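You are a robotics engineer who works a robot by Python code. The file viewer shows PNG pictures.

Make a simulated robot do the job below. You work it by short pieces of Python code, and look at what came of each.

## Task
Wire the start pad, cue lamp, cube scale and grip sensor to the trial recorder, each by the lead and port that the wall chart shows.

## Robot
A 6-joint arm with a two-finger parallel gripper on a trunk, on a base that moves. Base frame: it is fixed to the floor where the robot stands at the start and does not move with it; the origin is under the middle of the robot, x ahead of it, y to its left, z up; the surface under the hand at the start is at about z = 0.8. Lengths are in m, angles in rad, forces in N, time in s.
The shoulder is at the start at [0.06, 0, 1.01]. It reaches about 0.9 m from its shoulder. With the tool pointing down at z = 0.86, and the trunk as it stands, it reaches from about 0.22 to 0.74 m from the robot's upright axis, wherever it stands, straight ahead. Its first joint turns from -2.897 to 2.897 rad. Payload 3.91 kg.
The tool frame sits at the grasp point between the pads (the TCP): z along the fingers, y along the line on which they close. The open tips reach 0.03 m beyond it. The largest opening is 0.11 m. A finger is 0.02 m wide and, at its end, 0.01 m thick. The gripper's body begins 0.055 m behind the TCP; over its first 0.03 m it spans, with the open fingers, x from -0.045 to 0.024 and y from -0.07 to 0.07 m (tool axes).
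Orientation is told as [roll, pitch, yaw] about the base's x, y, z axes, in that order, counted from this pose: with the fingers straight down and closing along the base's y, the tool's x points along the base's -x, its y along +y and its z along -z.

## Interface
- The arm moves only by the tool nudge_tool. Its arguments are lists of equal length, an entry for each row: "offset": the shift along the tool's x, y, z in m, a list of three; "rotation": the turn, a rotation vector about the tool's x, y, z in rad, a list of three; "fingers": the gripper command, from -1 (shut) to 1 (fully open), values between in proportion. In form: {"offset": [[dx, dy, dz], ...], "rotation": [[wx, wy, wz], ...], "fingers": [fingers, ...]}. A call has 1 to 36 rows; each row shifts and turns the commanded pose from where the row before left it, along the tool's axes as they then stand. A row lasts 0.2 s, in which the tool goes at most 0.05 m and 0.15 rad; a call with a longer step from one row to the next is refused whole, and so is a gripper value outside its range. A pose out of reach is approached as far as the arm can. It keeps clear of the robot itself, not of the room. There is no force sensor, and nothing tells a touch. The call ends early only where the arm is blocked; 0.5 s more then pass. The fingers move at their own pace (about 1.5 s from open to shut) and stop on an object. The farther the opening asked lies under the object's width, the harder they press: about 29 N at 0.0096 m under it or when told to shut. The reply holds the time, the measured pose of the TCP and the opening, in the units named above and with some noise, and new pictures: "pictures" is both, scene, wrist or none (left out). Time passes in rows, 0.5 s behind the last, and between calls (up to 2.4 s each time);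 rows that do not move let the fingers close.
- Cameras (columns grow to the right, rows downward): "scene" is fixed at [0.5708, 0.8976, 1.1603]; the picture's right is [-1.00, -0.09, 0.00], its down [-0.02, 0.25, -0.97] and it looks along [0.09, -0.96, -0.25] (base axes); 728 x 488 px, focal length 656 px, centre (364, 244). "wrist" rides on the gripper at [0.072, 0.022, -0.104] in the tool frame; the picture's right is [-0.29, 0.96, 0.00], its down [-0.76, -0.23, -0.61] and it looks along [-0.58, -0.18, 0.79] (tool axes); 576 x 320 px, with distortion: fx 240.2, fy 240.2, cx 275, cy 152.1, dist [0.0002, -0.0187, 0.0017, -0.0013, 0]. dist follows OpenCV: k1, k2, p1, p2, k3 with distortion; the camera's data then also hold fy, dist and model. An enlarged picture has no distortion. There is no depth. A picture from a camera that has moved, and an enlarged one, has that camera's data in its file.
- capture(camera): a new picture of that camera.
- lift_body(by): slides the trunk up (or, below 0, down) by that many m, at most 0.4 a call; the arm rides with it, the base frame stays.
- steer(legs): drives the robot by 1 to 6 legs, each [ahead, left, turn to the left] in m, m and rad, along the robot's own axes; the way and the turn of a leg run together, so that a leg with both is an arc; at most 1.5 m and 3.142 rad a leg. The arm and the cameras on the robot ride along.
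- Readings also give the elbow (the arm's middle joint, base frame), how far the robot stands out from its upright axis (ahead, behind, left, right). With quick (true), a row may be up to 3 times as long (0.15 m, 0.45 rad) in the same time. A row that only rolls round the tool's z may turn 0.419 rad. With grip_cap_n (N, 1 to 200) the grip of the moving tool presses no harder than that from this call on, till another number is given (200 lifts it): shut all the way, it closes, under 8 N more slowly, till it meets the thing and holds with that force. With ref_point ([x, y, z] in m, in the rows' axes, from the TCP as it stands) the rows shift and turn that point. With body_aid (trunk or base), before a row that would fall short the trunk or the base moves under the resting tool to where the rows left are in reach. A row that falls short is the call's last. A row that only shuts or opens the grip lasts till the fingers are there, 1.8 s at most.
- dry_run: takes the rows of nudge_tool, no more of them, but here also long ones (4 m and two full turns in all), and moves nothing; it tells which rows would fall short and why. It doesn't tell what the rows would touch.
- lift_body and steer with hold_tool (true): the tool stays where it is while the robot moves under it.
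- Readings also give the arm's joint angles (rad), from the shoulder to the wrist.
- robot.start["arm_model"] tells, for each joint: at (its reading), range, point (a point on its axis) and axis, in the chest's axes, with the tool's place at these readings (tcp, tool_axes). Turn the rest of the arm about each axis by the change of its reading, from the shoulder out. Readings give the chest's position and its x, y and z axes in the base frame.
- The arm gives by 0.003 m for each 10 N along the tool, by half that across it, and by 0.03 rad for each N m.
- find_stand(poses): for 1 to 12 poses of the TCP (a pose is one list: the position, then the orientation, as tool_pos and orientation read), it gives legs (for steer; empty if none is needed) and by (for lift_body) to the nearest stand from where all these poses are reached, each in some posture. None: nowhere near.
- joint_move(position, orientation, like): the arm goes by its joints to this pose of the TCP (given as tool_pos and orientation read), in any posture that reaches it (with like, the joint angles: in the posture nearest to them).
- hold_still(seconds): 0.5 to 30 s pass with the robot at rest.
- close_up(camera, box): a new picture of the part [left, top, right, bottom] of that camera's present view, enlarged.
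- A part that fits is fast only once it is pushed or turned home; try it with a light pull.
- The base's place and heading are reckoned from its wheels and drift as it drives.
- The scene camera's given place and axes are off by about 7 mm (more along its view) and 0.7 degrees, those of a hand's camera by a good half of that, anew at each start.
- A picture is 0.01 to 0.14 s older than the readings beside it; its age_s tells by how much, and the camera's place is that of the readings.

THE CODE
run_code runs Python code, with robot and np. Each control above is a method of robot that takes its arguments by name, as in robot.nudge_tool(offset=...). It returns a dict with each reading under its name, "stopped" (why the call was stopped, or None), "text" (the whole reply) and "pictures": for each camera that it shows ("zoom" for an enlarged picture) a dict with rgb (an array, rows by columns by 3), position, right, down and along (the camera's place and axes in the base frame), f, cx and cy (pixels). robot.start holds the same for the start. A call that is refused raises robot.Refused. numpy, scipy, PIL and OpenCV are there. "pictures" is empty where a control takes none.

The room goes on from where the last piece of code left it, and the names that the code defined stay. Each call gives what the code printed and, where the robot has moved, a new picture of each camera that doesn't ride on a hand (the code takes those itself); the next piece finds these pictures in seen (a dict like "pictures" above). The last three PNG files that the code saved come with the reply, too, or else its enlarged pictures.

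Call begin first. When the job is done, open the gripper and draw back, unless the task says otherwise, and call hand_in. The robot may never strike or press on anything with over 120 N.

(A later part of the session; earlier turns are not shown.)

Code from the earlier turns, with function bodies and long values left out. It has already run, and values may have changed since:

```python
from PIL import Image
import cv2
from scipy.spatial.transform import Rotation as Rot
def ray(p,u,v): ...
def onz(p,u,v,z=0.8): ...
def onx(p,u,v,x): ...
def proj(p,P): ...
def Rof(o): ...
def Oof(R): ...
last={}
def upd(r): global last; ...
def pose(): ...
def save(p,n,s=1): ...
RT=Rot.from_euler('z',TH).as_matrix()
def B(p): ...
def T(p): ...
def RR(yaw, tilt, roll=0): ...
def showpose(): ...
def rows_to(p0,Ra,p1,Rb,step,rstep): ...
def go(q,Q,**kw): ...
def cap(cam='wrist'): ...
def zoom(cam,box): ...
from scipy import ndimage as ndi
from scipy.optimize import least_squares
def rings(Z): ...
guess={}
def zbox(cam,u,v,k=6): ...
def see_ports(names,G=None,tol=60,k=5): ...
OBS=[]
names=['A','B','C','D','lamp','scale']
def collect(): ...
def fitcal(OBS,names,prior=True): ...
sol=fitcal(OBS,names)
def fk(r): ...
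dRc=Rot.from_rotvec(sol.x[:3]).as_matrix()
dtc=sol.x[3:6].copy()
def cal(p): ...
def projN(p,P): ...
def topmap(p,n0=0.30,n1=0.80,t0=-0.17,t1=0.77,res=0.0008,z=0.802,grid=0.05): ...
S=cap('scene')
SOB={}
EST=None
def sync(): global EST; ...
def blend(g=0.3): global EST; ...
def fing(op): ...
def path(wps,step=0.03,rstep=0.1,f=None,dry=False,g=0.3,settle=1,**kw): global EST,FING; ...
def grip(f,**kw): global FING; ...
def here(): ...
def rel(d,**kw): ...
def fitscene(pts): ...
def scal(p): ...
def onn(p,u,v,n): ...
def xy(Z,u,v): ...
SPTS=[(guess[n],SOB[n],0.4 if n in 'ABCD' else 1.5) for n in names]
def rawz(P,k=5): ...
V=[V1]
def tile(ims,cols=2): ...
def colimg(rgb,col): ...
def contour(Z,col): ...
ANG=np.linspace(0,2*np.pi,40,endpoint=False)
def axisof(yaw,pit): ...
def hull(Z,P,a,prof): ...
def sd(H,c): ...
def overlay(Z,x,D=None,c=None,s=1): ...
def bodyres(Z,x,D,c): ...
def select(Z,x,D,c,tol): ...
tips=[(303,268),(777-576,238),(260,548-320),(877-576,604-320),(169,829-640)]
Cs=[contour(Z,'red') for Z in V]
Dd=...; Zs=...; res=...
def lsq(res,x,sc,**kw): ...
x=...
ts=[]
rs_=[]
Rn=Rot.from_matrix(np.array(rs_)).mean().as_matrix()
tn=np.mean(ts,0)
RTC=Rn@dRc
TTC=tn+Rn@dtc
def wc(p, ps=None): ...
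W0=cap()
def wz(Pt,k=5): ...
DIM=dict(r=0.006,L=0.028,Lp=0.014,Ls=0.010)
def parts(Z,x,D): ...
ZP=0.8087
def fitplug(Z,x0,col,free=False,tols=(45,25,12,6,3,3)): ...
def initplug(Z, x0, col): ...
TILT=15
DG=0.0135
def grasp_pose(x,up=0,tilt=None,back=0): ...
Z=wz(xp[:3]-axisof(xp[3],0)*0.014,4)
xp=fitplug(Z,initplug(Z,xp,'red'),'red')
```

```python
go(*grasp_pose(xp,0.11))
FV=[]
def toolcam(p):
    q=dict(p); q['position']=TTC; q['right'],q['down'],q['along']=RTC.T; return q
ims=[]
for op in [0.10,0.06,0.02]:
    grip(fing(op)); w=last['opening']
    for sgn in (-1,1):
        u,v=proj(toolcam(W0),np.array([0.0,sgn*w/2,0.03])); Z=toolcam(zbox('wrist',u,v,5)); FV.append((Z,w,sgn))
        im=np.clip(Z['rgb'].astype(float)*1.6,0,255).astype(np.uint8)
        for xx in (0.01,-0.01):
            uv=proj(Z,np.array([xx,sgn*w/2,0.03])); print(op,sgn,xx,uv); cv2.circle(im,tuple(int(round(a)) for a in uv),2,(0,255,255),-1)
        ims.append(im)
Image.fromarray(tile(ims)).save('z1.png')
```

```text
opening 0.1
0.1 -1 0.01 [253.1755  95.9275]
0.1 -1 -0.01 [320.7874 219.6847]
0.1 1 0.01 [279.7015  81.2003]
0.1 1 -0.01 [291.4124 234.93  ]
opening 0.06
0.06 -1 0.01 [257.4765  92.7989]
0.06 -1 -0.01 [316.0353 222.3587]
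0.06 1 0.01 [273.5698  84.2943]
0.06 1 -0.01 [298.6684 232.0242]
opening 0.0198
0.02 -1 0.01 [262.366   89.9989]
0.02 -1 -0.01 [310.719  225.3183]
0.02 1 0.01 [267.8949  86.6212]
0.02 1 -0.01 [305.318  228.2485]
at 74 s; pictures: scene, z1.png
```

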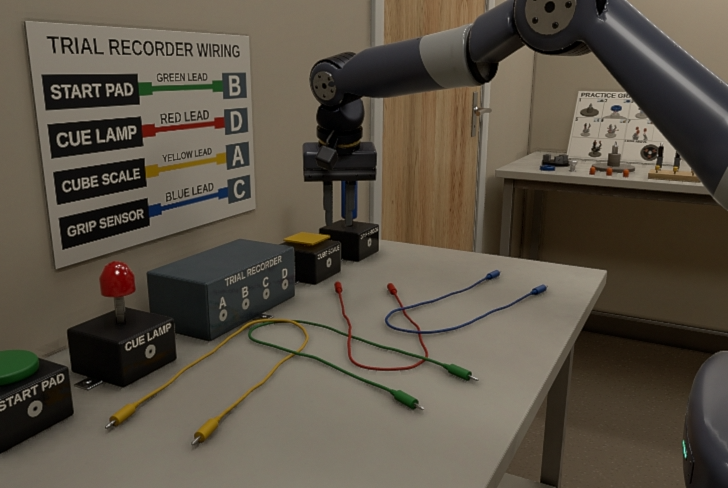

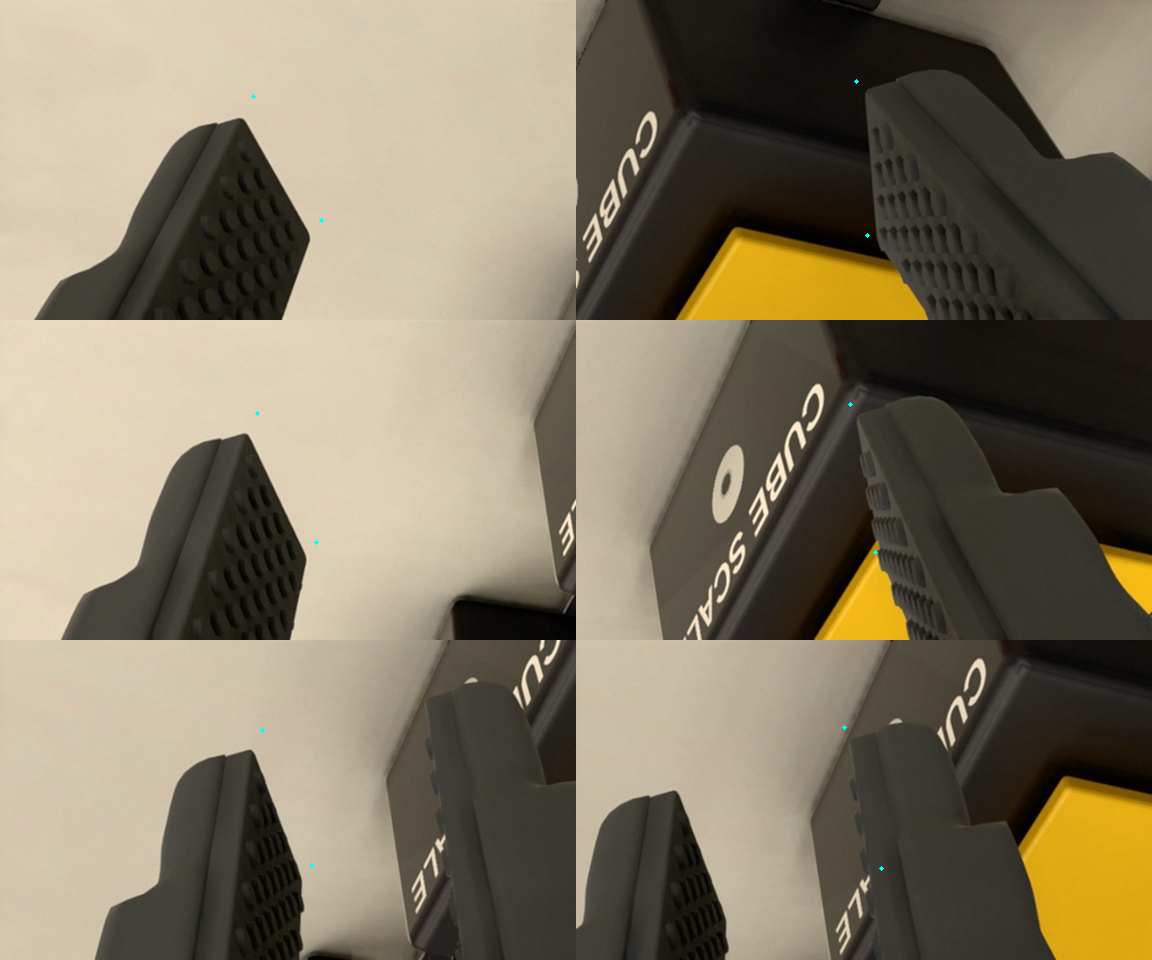

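```python
FC=[(0,1,(242,117)),(0,-1,(310,238)),(1,1,(289,90)),(1,-1,(301,241)),(2,1,(247,113)),(2,-1,(306,238)),(3,1,(281,94)),(4,1,(253,109)),(5,1,(275,98))]
def joint(ztip_sd):
    nv=len(OBS)
    def res(x):
        Rc=Rn@Rot.from_rotvec(x[:3]).as_matrix(); tc=tn+x[3:6]; out=[]
        pts=x[9:9+18].reshape(6,3); nz=x[27:].reshape(nv,6)
        for k,(o,(p,R)) in enumerate(OBS):
            v0=list(o.values())[0]; Rt=v0['R']@Rn.T; pt=0.5*(v0['pos']-Rt@tn+p)
            Rt=Rt@Rot.from_rotvec(nz[k,3:]).as_matrix(); pt=pt+nz[k,:3]
            for n,v in o.items():
                c=(Rt@Rc).T@(B(pts[names.index(n)])-pt-Rt@tc)
                out+=[(c[0]/c[2]-v['x'])*1200/0.7,(c[1]/c[2]-v['y'])*1200/0.7]
        for i,sx,uv in FC:
            Z,w,sg=FV[i]; c=Rc.T@(np.array([sx*x[6],sg*(w/2+x[7]),x[8]])-tc)
            out+=list((c[:2]/c[2]-xy(Z,*uv))*1200/1.5)
        out+=list((nz/[0.0007,0.0007,0.0007,0.002,0.002,0.002]).ravel())+list(x[:3]/0.008)+list(x[3:6]/0.005)+[(x[8]-0.03)/ztip_sd]
        return np.array(out)
    x0=np.r_[sol.x[:3],Rn@dtc,0.01,0.0008,0.03,np.concatenate([guess[n] for n in names]),np.zeros(nv*6)]
    x,s=lsq(res,x0,np.full(len(x0),1e-3))
    sdv=np.sqrt(np.diag(np.linalg.inv(s.jac.T@s.jac)))
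    print('chi2',2*s.cost,len(s.fun)-len(x),'rot',x[:3],'tc',tn+x[3:6],'finger',x[6:9],'sd',np.round(sdv[:12],2)); print(x[9:27].reshape(6,3))
    return x
xa=joint(0.01); xb=joint(0.0003)
```

```text
chi2 30.74941062098374 122 rot [-0.0048  0.0039  0.0043] tc [ 0.0679  0.0167 -0.106 ] finger [0.0098 0.001  0.0287] sd [2.53 2.35 1.46 0.44 0.38 1.29 0.08 0.15 1.38 0.66 0.4  1.03]
[[0.7581 0.3722 0.8319]
 [0.7575 0.3223 0.8318]
 [0.7569 0.2723 0.8317]
 [0.7562 0.2225 0.8317]
 [0.76   0.507  0.832 ]
 [0.7547 0.0876 0.8313]]
chi2 31.658702336005238 122 rot [-0.0048  0.0039  0.0043] tc [ 0.068   0.0167 -0.1049] finger [0.0098 0.0011 0.0299] sd [2.53 2.35 1.46 0.44 0.39 0.56 0.08 0.14 0.29 0.66 0.39 0.62]
[[0.7581 0.3722 0.8311]
 [0.7576 0.3223 0.831 ]
 [0.757  0.2724 0.8309]
 [0.7563 0.2226 0.8309]
 [0.76   0.5067 0.8312]
 [0.7548 0.0879 0.8305]]
at 74 s; pictures: none, as the robot has not moved
```

```python
old=(dRc.copy(),dtc.copy())
dRc=Rot.from_rotvec(xb[:3]).as_matrix(); dtc=Rn.T@xb[3:6]; RTC=Rn@dRc; TTC=tn+xb[3:6]
for i,n in enumerate(names): guess[n]=xb[9+3*i:12+3*i].copy()
def recal(Z):
    R=np.array([Z['right'],Z['down'],Z['along']]).T@old[0].T; q=dict(Z); q['position']=Z['position']-R@old[1]; q['right'],q['down'],q['along']=R.T; return cal(q)
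V=[recal(Z) for Z in V]
Dd=lambda x:dict(r=x[5],L=x[6],Lp=x[7],Ls=0.010)
x[2]-=0.002
for tol in [20,12,6,3,3]:
    sel=[select(Zs(i,x),x,Dd(x),Cs[i],tol) for i in range(5)]
    x,s=lsq(res,x,[1e-3]*3+[.02,.02]+[1e-3]*3+[4]*10,loss='soft_l1')
print(x[:3],np.degrees(x[3:5]),x[5:8]*1000,x[8:])
SPTS[:6]=[(guess[n],SOB[n],0.4 if n in 'ABCD' else 1.0) for n in names]
SX=fitscene(SPTS)
ZP=0.8065
xp=np.r_[x[:2],ZP,x[3],0]
go(*grasp_pose(xp,0.03),f=fing(0.034)); showpose()
Z=wz(xp[:3]-axisof(xp[3],0)*0.014,4); xp=fitplug(Z,initplug(Z,xp,'red'),'red'); fitplug(Z,xp,'red',True,(4,3))
Image.fromarray(overlay(Z,xp,s=2)).save('z1.png')
```

```text
[0.7171 0.1242 0.8057] [-56.8122   0.9569] [ 6.0775 28.3974 13.9566] [ 4.7492  4.7689  3.5295 -2.0762 -0.6469  0.4344  3.7662 -1.722   0.8031
 -6.8709]
scene fit [-0.0056  0.0135  0.0006  0.0174 -0.0175 -0.0007] [ 0.5 -0.3  0.2 -0.  -0.   0.1 -0.1  0.   0.1 -0.1 -0.5  0.4 -0.6 -0.7
 -0.4 -0.4  0.1  0.6  0.1  0.4 -0.4  0.1 -0.5  1.1  0.1  2.2 -2.2 -0.1]
T pos [0.7052 0.1419 0.8632] yaw -56.80 tilt 15.18 roll -0.06 open 0.0337 q [0.175, 1.114, 0.0, 0.782, -0.216, 1.07, 0.897] t 74.8
plug [0.7176 0.1249 0.8065] yaw -57.2 pitch 0.0 n 183 rms 0.96
plug [0.7174 0.1256 0.8076] yaw -57.1 pitch 1.0 n 182 rms 0.82
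at 75 s; pictures: scene, z1.png
```

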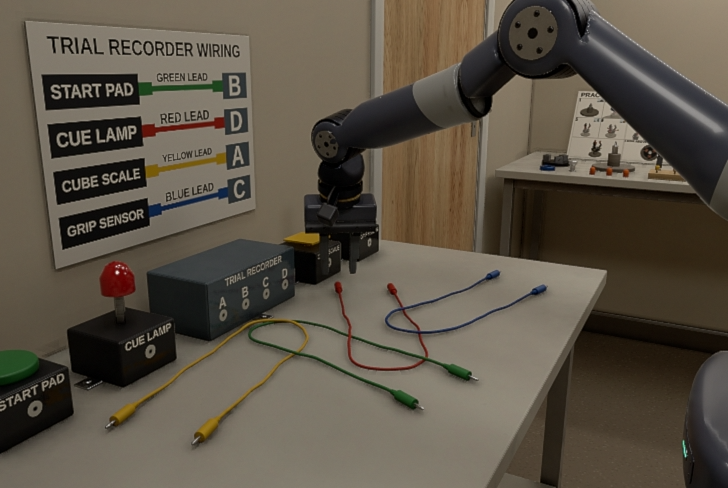

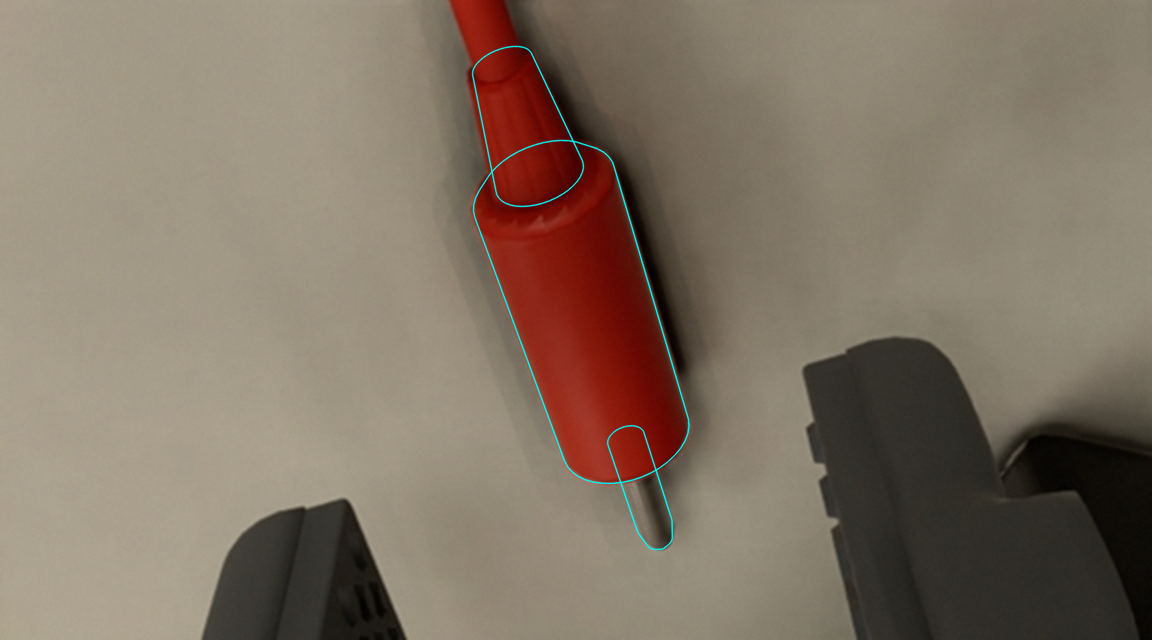

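```python
ZP=0.8062; xp[2]=ZP; xp[:2]-=axisof(xp[3],0)[:2]*0.0002
path([grasp_pose(xp,0.008)],step=0.015); go(*grasp_pose(xp,0.0),step=0.004,g=0.1); showpose(); print(here())
Z=wz(xp[:3]-axisof(xp[3],0)*0.012,4)
Image.fromarray(overlay(Z,xp,s=2)).save('z1.png')
def sz(Pt,k=6):
    u,v=proj(scal(S),B(Pt)); return scal(zbox('scene',u,v,k))
Zs_=sz(xp[:3]); Image.fromarray(overlay(Zs_,xp)).save('z2.png')
```

```text
T pos [0.7063 0.143  0.8313] yaw -57.37 tilt 15.01 roll -0.06 open 0.0337 q [0.173, 1.164, 0.0, 0.782, -0.225, 1.025, 0.922] t 76.5
[0.7064 0.1424 0.8323]
at 77 s; pictures: scene, z1.png, z2.png
```

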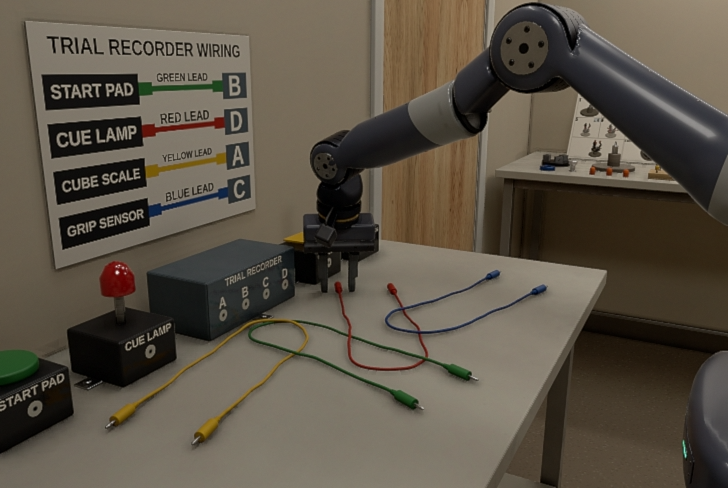

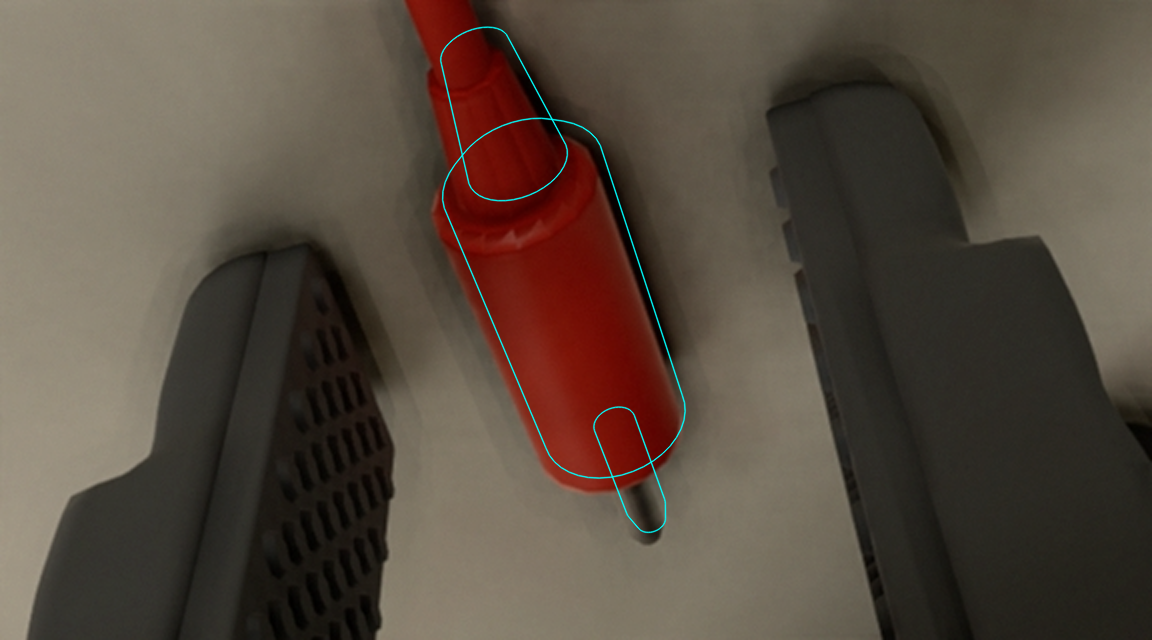

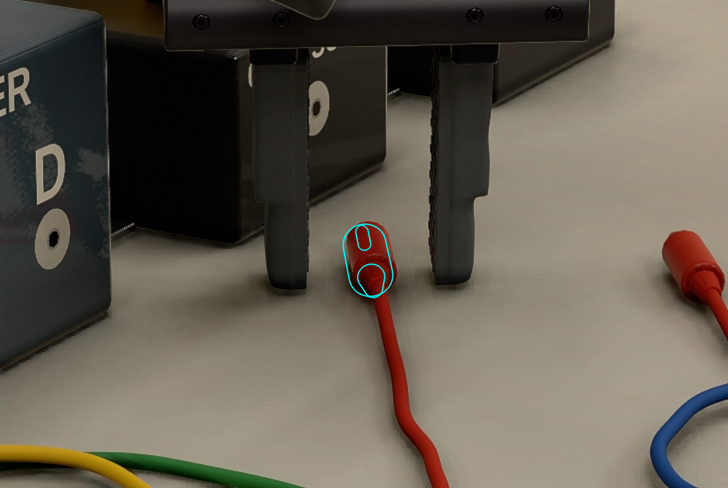

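```python
xg=fitplug(Z,xp,'red',True)
rel([0,0,0.0005],g=0)
grip(-1); showpose()
Za=wz(xp[:3]-axisof(xp[3],0)*0.012,4)
rel([-0.01,0.015,0.025],step=0.01); showpose()
Zb=wc(zbox('wrist',*proj(toolcam(W0),np.array([-0.003,0,0.028])),4))
Image.fromarray(tile([Za['rgb'],Zb['rgb']],1)).resize((864,960),Image.LANCZOS).save('z1.png')
```

```text
plug [0.7156 0.1284 0.8108] yaw -57.4 pitch -3.9 n 177 rms 0.74
opening 0.0111
T pos [0.7065 0.1414 0.8338] yaw -57.37 tilt 15.01 roll -0.06 open 0.0111 q [0.173, 1.161, 0.0, 0.782, -0.225, 1.028, 0.92] t 78.0
T pos [0.6961 0.1579 0.8575] yaw -57.37 tilt 15.01 roll 0.06 open 0.0107 q [0.15, 1.089, 0.0, 0.848, -0.229, 1.037, 0.942] t 79.5
at 80 s; pictures: scene, z1.png
```

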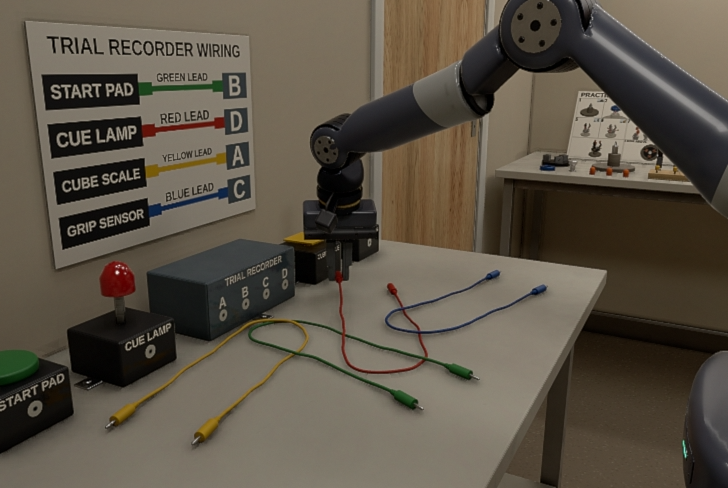

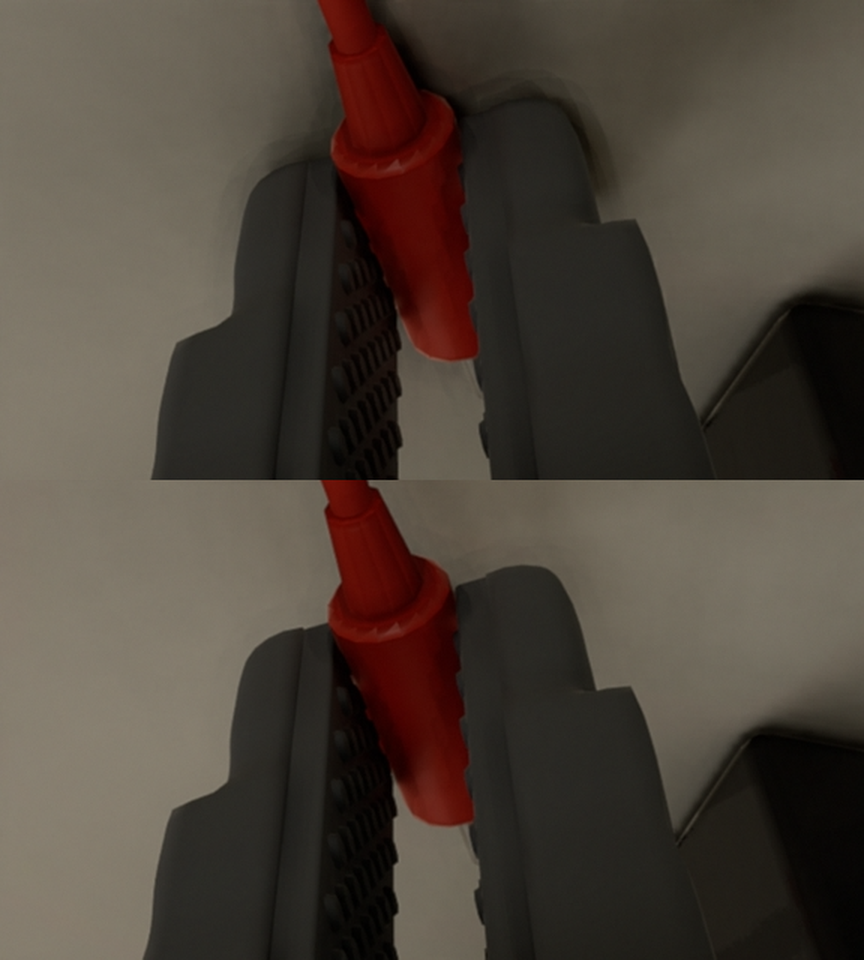

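```python
path([([0.66,0.22,0.88],RR(-40,15)),([0.57,0.42,0.89],RR(25,15))],step=0.025); showpose()
def inhand_nom(tilt=15):
    th=np.radians(tilt); zc=0.03-(0.0053-0.01*np.sin(th))/np.cos(th); a=np.array([-np.cos(th),0,np.sin(th)])
    return np.array([0,0,zc])+DG*a,a
def hand2x(sh,a,ps=None):
    P,R=ps or EST; p=T(P+R@sh); d=T(R@a); return np.r_[p,np.arctan2(d[1],d[0]),np.arcsin(d[2])]
sh,a=inhand_nom(); xh=hand2x(sh,a); print(xh)
Zs_=sz(xh[:3]); Image.fromarray(overlay(Zs_,xh,s=1.5)).save('z2.png')
Zw=wc(zbox('wrist',*proj(toolcam(W0),np.array([-0.005,0,0.028])),4.5)); Image.fromarray(overlay(Zw,xh,s=2)).save('z1.png')
```

```text
T pos [0.5694 0.4197 0.8901] yaw 25.02 tilt 14.67 roll 0.29 open 0.0107 q [-0.216, 0.702, 0.0, 1.482, 0.096, 0.709, -0.293] t 83.4
[ 0.5884  0.4286  0.8637  0.4368 -0.0017]
at 83 s; pictures: scene, z2.png, z1.png
```

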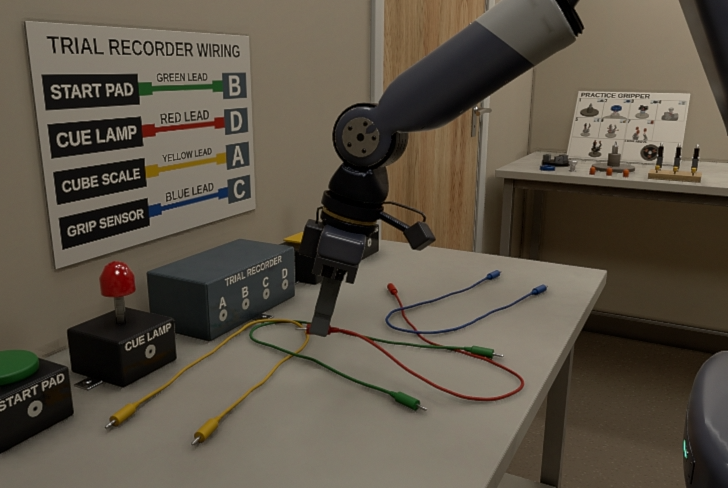

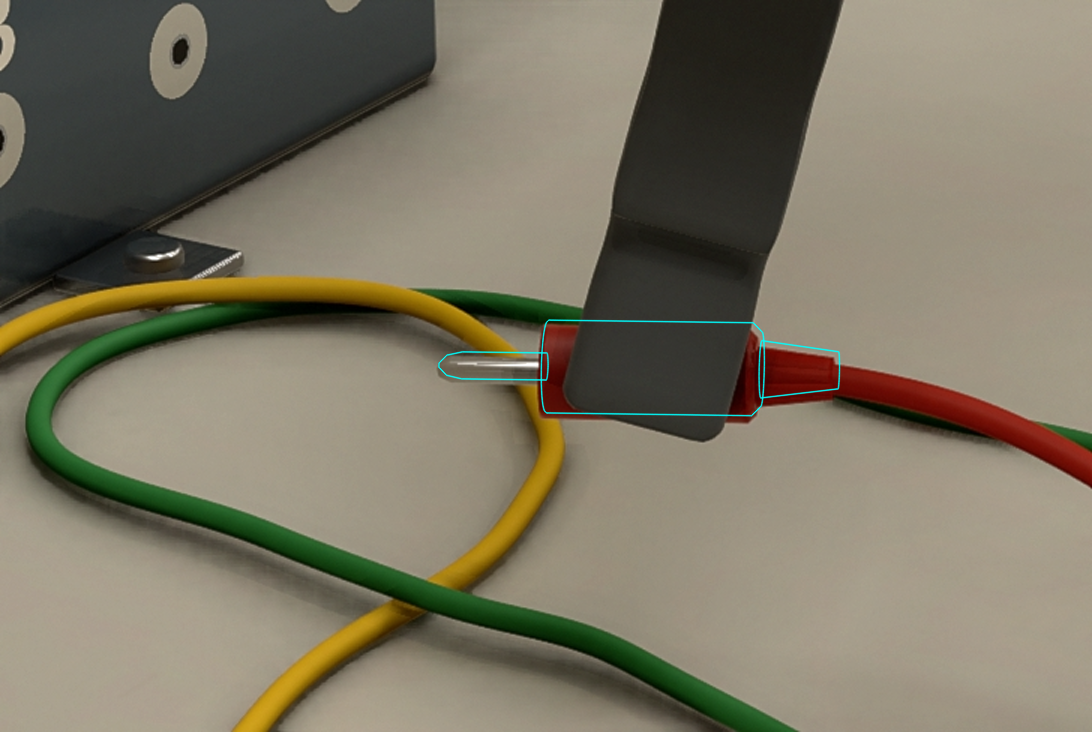

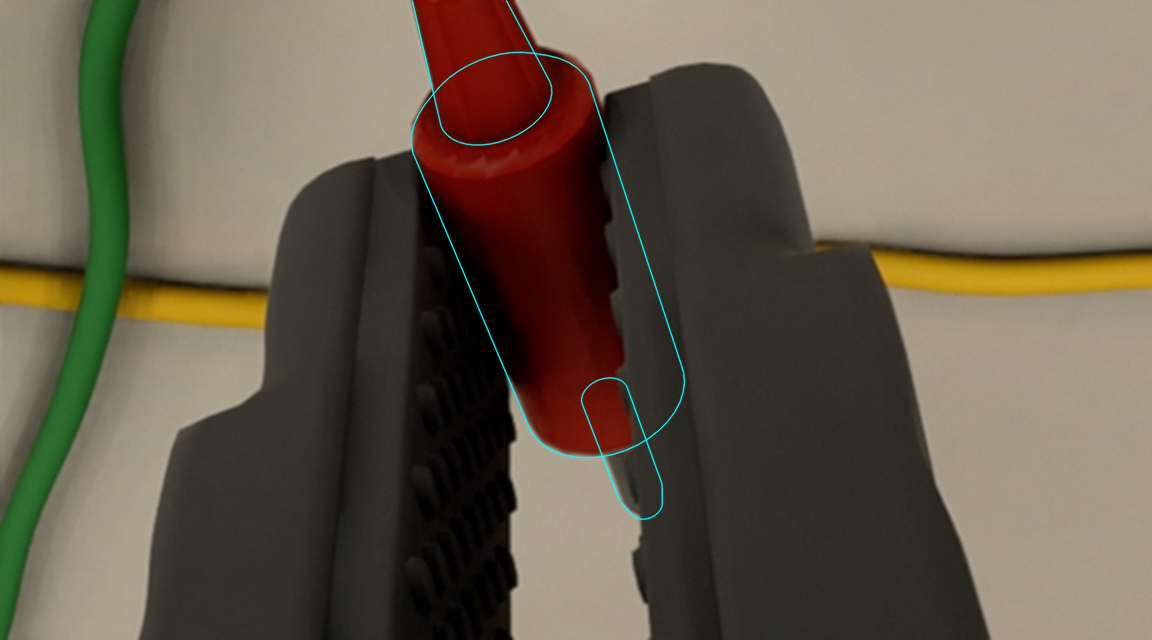

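```python
def smap(name='m.png'):
    # scene picture, enlarged in tiles, laid flat on the table
    ims=[];acc=None
    for box in ([0,230,364,474],[280,230,644,474]):
        Z=scal(zoom('scene',box)); m=topmap(Z,grid=0,n0=0.28)
        Zm=dict(Z); Zm['rgb']=np.full_like(Z['rgb'],150); k=topmap(Zm,grid=0,n0=0.28)[...,0]>205
        if acc is None: acc=m*k[...,None]
        else: acc=np.where(k[...,None],m,acc)
    im=acc.astype(np.uint8).copy(); n1,t1,res,g=0.80,0.77,0.0008,0.05
    for n in np.arange(0.3,0.8,g):
        y=int(round((n1-n)/res)); cv2.putText(im,'%.2f'%n,(4,y+4),0,0.38,(0,255,255),1)
        for t in np.arange(-0.15,0.77,g): cv2.circle(im,(int(round((t1-t)/res)),y),1,(0,255,255),-1)
    for t in np.arange(-0.15,0.77,g): cv2.putText(im,'%.2f'%t,(int(round((t1-t)/res))-14,12),0,0.38,(0,255,255),1)
    Image.fromarray(im).save(name)
def plug_pose(sh_pos,yaw,tilt=15,sh=None):
    Q=RR(yaw,tilt); sh=inhand_nom(tilt)[0] if sh is None else sh
    return np.array(sh_pos,float)-RT.T@Q@sh,Q
smap('m0.png')
path([plug_pose([0.56,0.56,0.85],55)],step=0.02); showpose()
smap()
```

```text
T pos [0.5486 0.5431 0.8758] yaw 55.22 tilt 14.78 roll -0.11 open 0.0107 q [-0.422, 0.784, 0.0, 1.386, 0.194, 0.757, -0.675] t 85.3
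at 85 s; pictures: scene, m0.png, m.png
```

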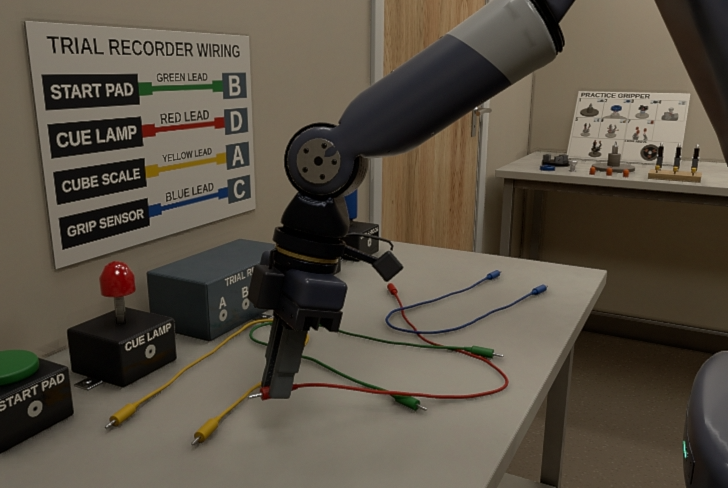

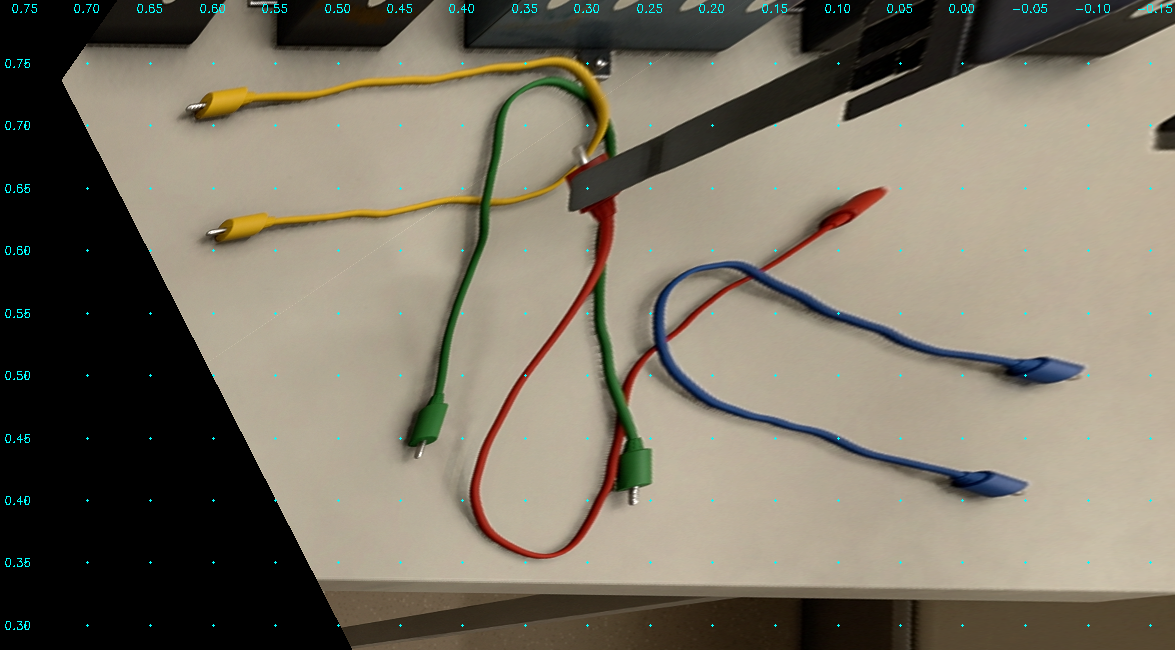

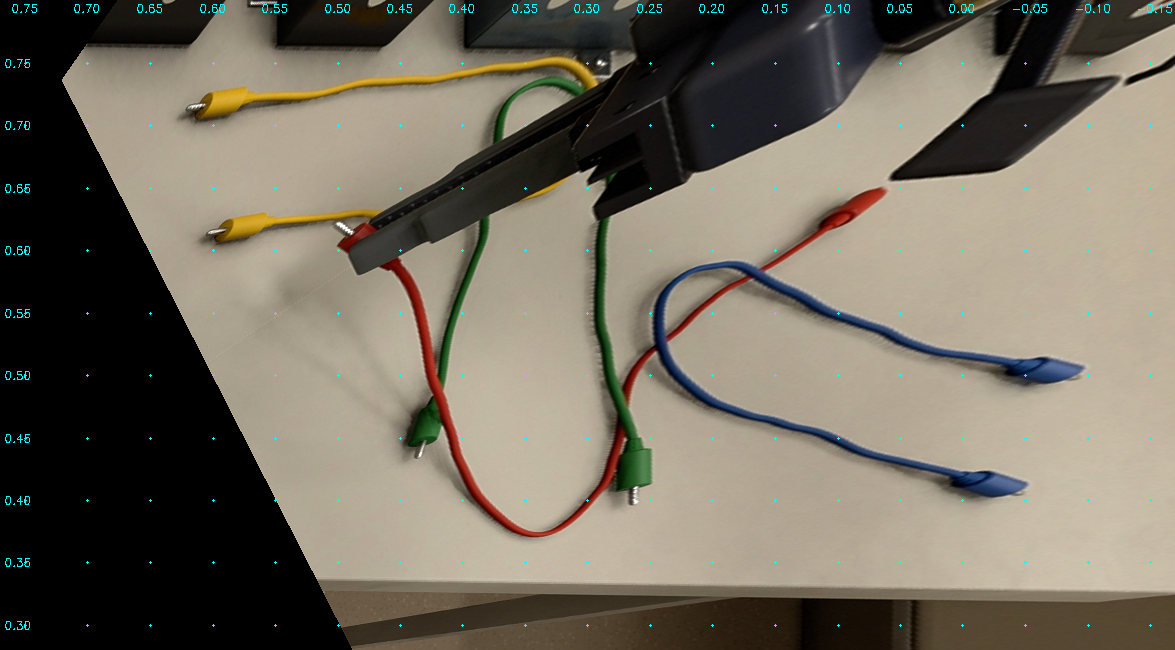

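```python
def release_on_table(sh_pos,yaw,tilt=15,op=0.03):
    path([plug_pose([*sh_pos,0.835],yaw,tilt),plug_pose([*sh_pos,0.815],yaw,tilt)],step=0.015)
    go(*plug_pose([*sh_pos,ZP+0.0012],yaw,tilt),step=0.004,g=0.1)
    grip(fing(op),grip_cap_n=200)
    rel([0,0,0.07],step=0.02)
release_on_table([0.52,0.60],60)
xr2=np.array([0.638,0.088,ZP,np.radians(-55),0])
path([([0.56,0.40,0.97],RR(0,15)),grasp_pose(xr2,0.10),grasp_pose(xr2,0.035)],f=fing(0.034)); showpose()
def look(xp,col,k=3.5,name='z1.png'):
    Z=wz(xp[:3]-axisof(xp[3],0)*0.014,k); x=fitplug(Z,initplug(Z,xp,col),col); fitplug(Z,x,col,True,(4,3))
    Image.fromarray(overlay(Z,x,s=1.5)).save(name); return x
xr2=look(xr2,'red'); smap()
```

```text
opening 0.0299
T pos [0.6264 0.1043 0.868 ] yaw -54.79 tilt 15.13 roll -0.23 open 0.0335 q [0.269, 0.925, 0.0, 1.141, -0.22, 0.881, 0.805] t 96.4
plug [0.6344 0.0921 0.8062] yaw -53.2 pitch 0.0 n 160 rms 0.99
plug [0.6334 0.0943 0.8091] yaw -53.5 pitch -3.1 n 159 rms 0.63
at 96 s; pictures: scene, z1.png, m.png
```

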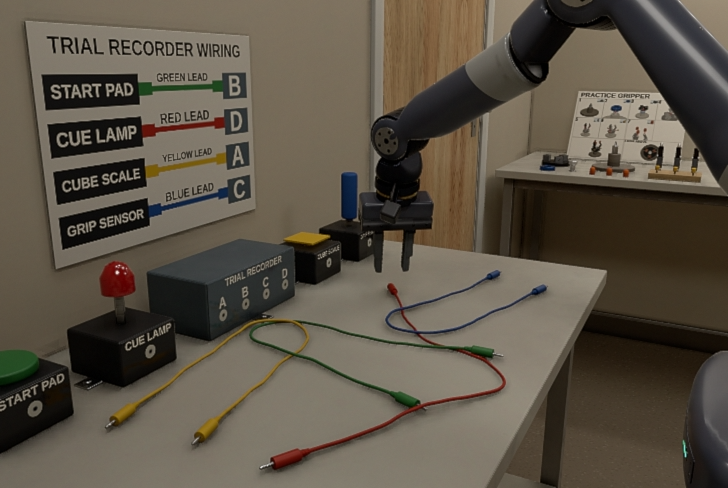

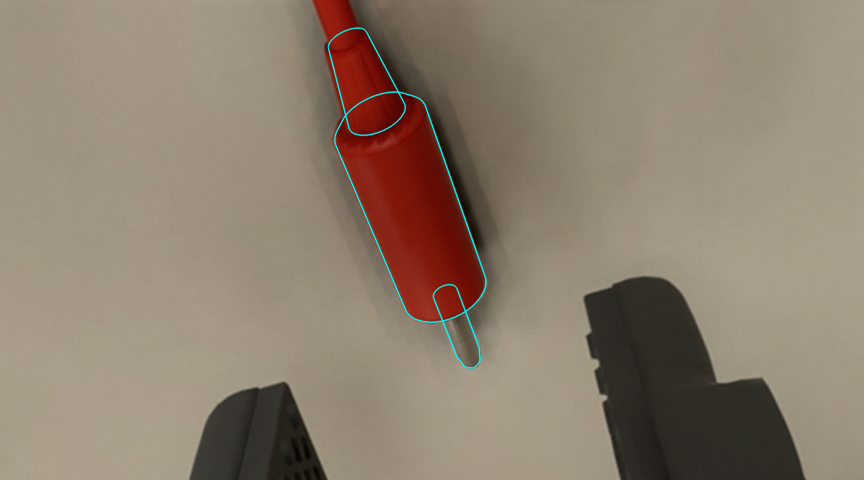

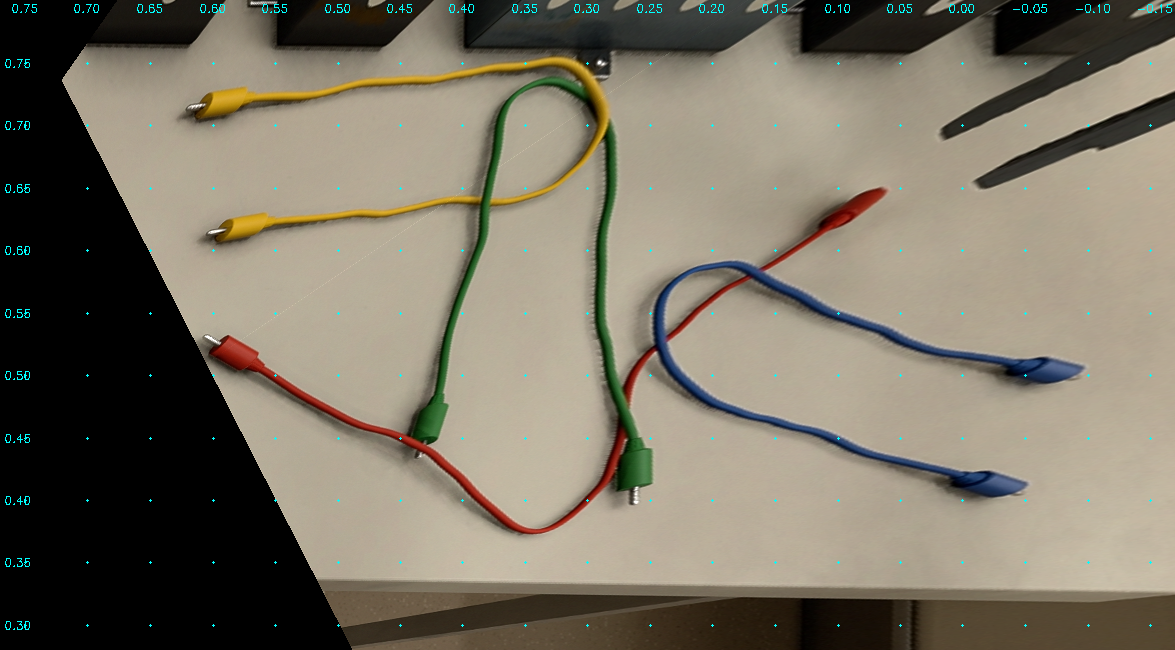

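```python
def pick(xp,col,tilt=None):
    path([grasp_pose(xp,0.012,tilt)],step=0.015)
    Z=wz(xp[:3]-axisof(xp[3],0)*0.014,3.5); x=fitplug(Z,xp,col,tols=(20,10,5,3,3))
    if np.linalg.norm(x[:2]-xp[:2])>0.004: print('moved?'); Image.fromarray(overlay(Z,x,s=1.5)).save('z1.png'); return False
    go(*grasp_pose(x,0.0003,tilt),step=0.004,g=0.1); showpose()
    grip(-1,grip_cap_n=200)
    rel([0,0,0.02],step=0.01); print('open',last['opening'])
    return last['opening']>0.008
def handzoom(k=4.5): return wc(zbox('wrist',*proj(toolcam(W0),np.array([-0.007,0,0.028])),k))
print(pick(xr2,'red'))
FY=-0.7
def port_pose(P,gap,sh=None,tilt=15,dyaw=0,dtilt=0):
    # gap: pin tip to the face (negative: inside)
    Q=RR(FY+dyaw,tilt+dtilt); s_,a_=inhand_nom(tilt); s_=s_ if sh is None else sh
    tip=np.array(P)-axisof(np.radians(FY),0)*gap
    return tip-RT.T@Q@(s_+a_*0.014),Q
PD=guess['D'].copy()
path([port_pose(PD+[0,-0.03,0.012],0.07,dyaw=-15),port_pose(PD,0.04),port_pose(PD,0.015)],step=0.015); showpose()
def both(P,sh=None,a=None,tilt=15):
    s_,a_=inhand_nom(tilt); xh=hand2x(s_ if sh is None else sh,a_ if a is None else a)
    Zw=wc(zbox('wrist',*proj(toolcam(W0),np.array([-0.02,0,0.032])),6)); Zc=sz(P)
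    def mark(Z,s):
        im=overlay(Z,xh,s=s); 
        for r_ in (0.009,0.0022):
            c=np.array(P)+r_*(np.outer(np.cos(ANG),axisof(np.radians(FY+90),0))+np.outer(np.sin(ANG),[0,0,1]))
            u,v=projN(Z,c@RT.T); cv2.polylines(im,[np.round(((np.stack([u,v],1)+0.5)*s-0.5)*16).astype(np.int32)],True,(255,0,255),1,cv2.LINE_AA,4)
        return im
    Image.fromarray(mark(Zw,2)).save('z1.png'); Image.fromarray(mark(Zc,2)[188:788,328:1228]).save('z2.png')
    return Zw,Zc,xh
Zw,Zc,xh=both(PD)
```

```text
plug [0.634  0.0923 0.8062] yaw -53.4 pitch 0.0 n 163 rms 1.25
T pos [0.6216 0.1082 0.8338] yaw -53.42 tilt 15.07 roll 0.06 open 0.0335 q [0.269, 0.969, 0.0, 1.183, -0.223, 0.791, 0.798] t 98.0
opening 0.0108
open 0.0108
True
T pos [0.7066 0.2209 0.8566] yaw -0.76 tilt 15.01 roll 0.23 open 0.0108 q [0.122, 1.042, 0.0, 0.944, 0.044, 0.894, -0.14] t 103.6
at 104 s; pictures: scene, z1.png, z2.png
```

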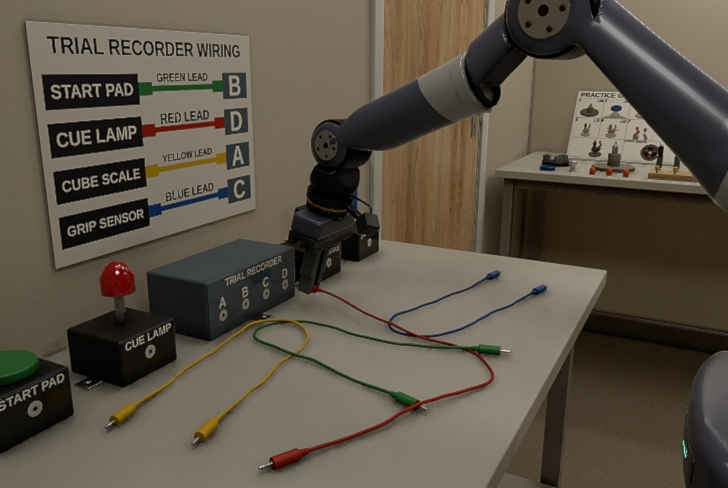

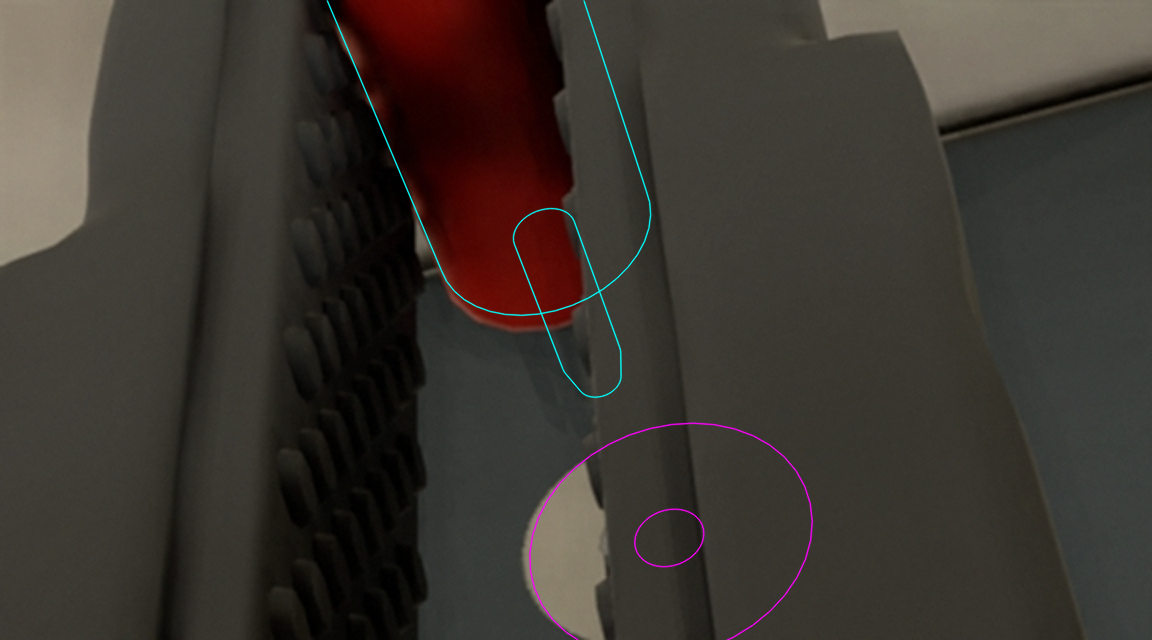

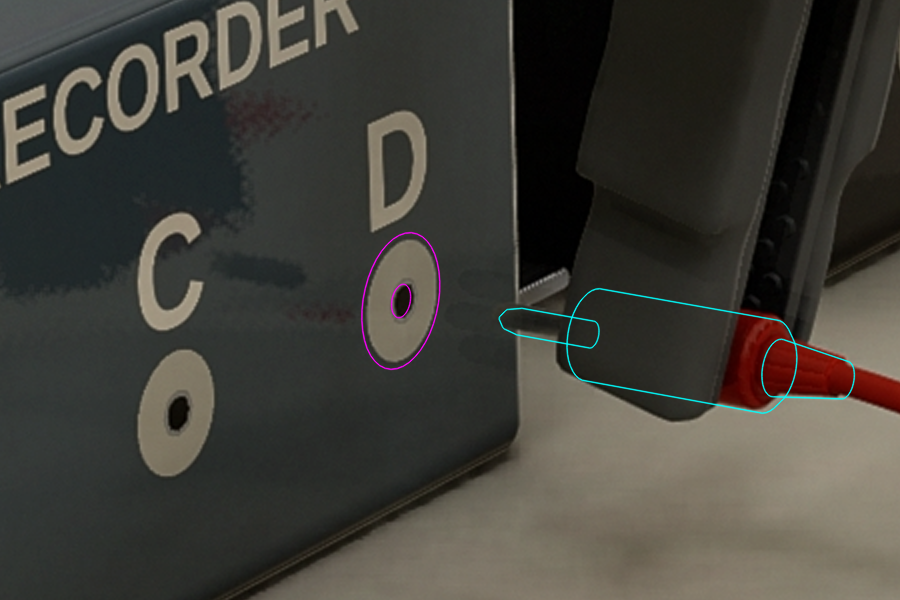

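```python
from scipy.spatial import ConvexHull
RRING=0.008
def boxhull(Z,ps,lo,hi):
    P,R=ps; c=np.array([[x,y,z] for x in (lo[0],hi[0]) for y in (lo[1],hi[1]) for z in (lo[2],hi[2])])
    u,v=projN(Z,P+c@R.T); uv=np.stack([u,v],1); H=ConvexHull(uv); return uv[H.vertices],H.equations
def fingerhulls(Z,ps,w,sg):
    a,b,c=w/2,w/2+0.013,w/2+0.018
    f=lambda y0,y1,z0,z1: boxhull(Z,ps,(-0.0102,min(sg*y0,sg*y1),z0),(0.0102,max(sg*y0,sg*y1),z1))
    return [f(a,b,-0.05,0.03),f(a,c,-0.05,0.008)]
def ringpts(Z,P,r=RRING,n=72):
    an=np.linspace(0,2*np.pi,n,endpoint=False)
    c=np.array(P)+r*(np.outer(np.cos(an),axisof(np.radians(FY+90),0))+np.outer(np.sin(an),[0,0,1]))
    u,v=projN(Z,c@RT.T); return np.stack([u,v],1)
def ringedges(Z,P,occ,rng):
    g=cv2.GaussianBlur(Z['rgb'].astype(np.float32).mean(2),(0,0),0.7); pts=ringpts(Z,P,n=120); cen=pts.mean(0); out=[]
    for i,p in enumerate(pts):
        tn_=pts[(i+1)%len(pts)]-pts[i-1]; nr=np.array([tn_[1],-tn_[0]]); nr/=np.linalg.norm(nr)
        if nr@(p-cen)<0: nr=-nr
        s=np.arange(-rng-3,rng+3.01,0.25); q=p+np.outer(s,nr)
        if q.min()<1 or q[:,0].max()>g.shape[1]-2 or q[:,1].max()>g.shape[0]-2: continue
        pr=ndi.map_coordinates(g,[q[:,1],q[:,0]],order=1); d=pr[:-12]-pr[12:]; k=int(np.argmax(d))
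        if d[k]<14 or k==0 or k==len(d)-1: continue
        lo=max(k-4,0);hi=min(k+16,len(pr)-1); mid=(pr[lo]+pr[hi])/2; seg=pr[lo:hi+1]; j=np.nonzero((seg[:-1]>=mid)&(seg[1:]<mid))[0]
        if not len(j): continue
        j=j[0]; ss=s[lo+j]+0.25*(seg[j]-mid)/(seg[j]-seg[j+1]); e=p+ss*nr
        if any(sd(H,e[None])[0]<5 for H in occ): continue
        out.append(e)
    return np.array(out).reshape(-1,2)
def ringres(Z,P,e,r=RRING):
    pts=ringpts(Z,P,r); H=ConvexHull(pts); return (e@H.equations[:,:2].T+H.equations[:,2]).max(1) if len(e) else np.zeros(0)
def unionres(Z,x,c):
    b,rl,_=parts(Z,x,DIM); return np.minimum(sd(b,c),sd(rl,c))+0.3 if len(c) else np.zeros(0)
def handx(h,ps,tilt):
    # h: ds, dh, dy, dpitch, dyaw
    th=np.radians(tilt); s_,a_=inhand_nom(tilt); up=np.array([-np.sin(th),0,-np.cos(th)]); y=np.array([0,1.,0])
    a2=a_+up*h[3]+y*h[4]; a2/=np.linalg.norm(a2)
    c=s_-a_*0.014+a_*h[0]+up*h[1]+y*h[2]
    return c+a2*0.014,a2
def align(port,col,tilt=15,others=(),h0=None,use_scene=True,show=True):
    P=guess[port]; w=last['opening']
    Zw0=zbox('wrist',*proj(toolcam(W0),np.array([-0.014,0.001,0.028])),3.6)
    Zr0=zbox('wrist',*proj(wc(W0),B(P)),6)
    Zo0=[zbox('wrist',*proj(wc(W0),B(guess[o])),6) for o in others]
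    Zc=sz(P-[0.02,0,0]) if use_scene else None
    if use_scene:
        sft=SOB[port]*Zc['f']+[Zc['cx'],Zc['cy']]-proj(Zc,B(P)); Zc['cx']+=sft[0]; Zc['cy']+=sft[1]; cc=contour(Zc,col)
    cw=contour(Zw0,col)
    x=np.zeros(11); 
    if h0 is not None: x[6:]=h0
    def ps_(x): return (EST[0]+B(x[:3]),EST[1]@Rot.from_rotvec(x[3:6]).as_matrix())
    def px(x): return hand2x(*handx(x[6:],None,tilt),ps_(x))
    def vis(Z,c,x,tol,sgs):
        xp_=px(x); b,rl,pn=parts(Z,xp_,DIM); ok=np.abs(np.minimum(sd(b,c),sd(rl,c)))<tol
        e=hull(Z,xp_[:3],axisof(xp_[3],xp_[4]),[(-0.037,0.0035),(-0.045,0.0035)]); ok&=sd(e,c)>2
        ok&=sd(pn,c)>2
        for sg in sgs:
            for H in fingerhulls(Z,ps_(x),w,sg): ok&=sd(H,c)>2
        return c[ok]
    for tol,rng in [(14,22),(8,10),(4,5),(3,4)]:
        ps=ps_(x); Zw=wc(Zw0,ps); sw=vis(Zw,cw,x,tol,(1,-1))
        def occ(Z): return fingerhulls(Z,ps,w,1)+fingerhulls(Z,ps,w,-1)+list(parts(Z,px(x),DIM))
        er=[ringedges(wc(Z,ps),Pp,occ(wc(Z,ps)),rng) for Z,Pp in zip([Zr0]+Zo0,[P]+[guess[o] for o in others])]
        if use_scene: sc_=vis(Zc,cc,x,tol*0.7,(1,))
        def res(x):
            ps=ps_(x); xp_=px(x); out=[unionres(wc(Zw0,ps),xp_,sw)*0.3]
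            for Z,Pp,e in zip([Zr0]+Zo0,[P]+[guess[o] for o in others],er): out.append(ringres(wc(Z,ps),Pp,e)*(0.7 if Z is Zr0 else 0.12))
            if use_scene: out.append(unionres(Zc,xp_,sc_)*0.5)
            out.append((x-np.r_[np.zeros(6),h0 if h0 is not None else np.zeros(5)])/(np.r_[[0.0015]*3,[0.002]*3,HSD]))
            return np.concatenate(out)
        x,s=lsq(res,x,[1e-3]*3+[3e-3]*3+[1e-3]*3+[.02]*2,loss='soft_l1')
    xp_=px(x); tip=xp_[:3]+axisof(xp_[3],xp_[4])*0.014; d=tip-P; nrm=axisof(np.radians(FY),0); lat=axisof(np.radians(FY+90),0)
    e=np.array([d@nrm,d@lat,d[2]])
    print('tip-port mm (in,left,up)',np.round(e*1000,2),'yaw %.1f pitch %.1f'%(np.degrees(xp_[3])-FY,np.degrees(xp_[4])),'| tool d',np.round(x[:3]*1000,1),'hand',np.round(x[6:9]*1000,2),np.round(np.degrees(x[9:]),1),'n',len(sw),[len(q) for q in er],len(sc_) if use_scene else 0)
    if show:
        ps=ps_(x)
        def mk(Z,pts,s):
            im=overlay(Z,xp_,s=s)
            for r_ in (RRING,0.0022): cv2.polylines(im,[np.round(((ringpts(Z,P,r_)+0.5)*s-0.5)*16).astype(np.int32)],True,(255,0,255),1,cv2.LINE_AA,4)
            for p in pts: cv2.circle(im,(int((p[0]+.5)*s),int((p[1]+.5)*s)),1,(255,255,0),-1)
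            return im
        a_=mk(wc(Zw0,ps),sw,2)[:,326:826]; b_=mk(wc(Zr0,ps),er[0],2)[:,326:826]
        ims=[a_,b_]
        if use_scene: ims.append(mk(Zc,sc_,2)[168:808,400:1060])
        Image.fromarray(np.concatenate(ims,1)).save('z1.png')
    return e,x
HSD=[0.0012,0.0006,0.0002,0.012,0.004]
e,xf=align('D','red',others=['C','B'])
e,xf=align('D','red',others=[],use_scene=False,show=False)
e,xf=align('D','red',others=[],show=False)
```

```text
tip-port mm (in,left,up) [-15.29   0.83   1.44] yaw 0.0 pitch 0.5 | tool d [-0.3  1.5  0.6] hand [0.09 0.79 0.02] [0.5 0. ] n 51 [37, 120, 120] 47
tip-port mm (in,left,up) [-14.42   0.7    0.56] yaw 0.0 pitch 0.2 | tool d [0.2 1.4 0.1] hand [ 0.38  0.49 -0.02] [0.2 0. ] n 51 [37] 0
tip-port mm (in,left,up) [-15.36   0.87   1.49] yaw 0.0 pitch 0.6 | tool d [-0.6  1.5  0.8] hand [ 0.25  0.63 -0.  ] [0.5 0. ] n 51 [37] 45
at 104 s; pictures: z1.png
```

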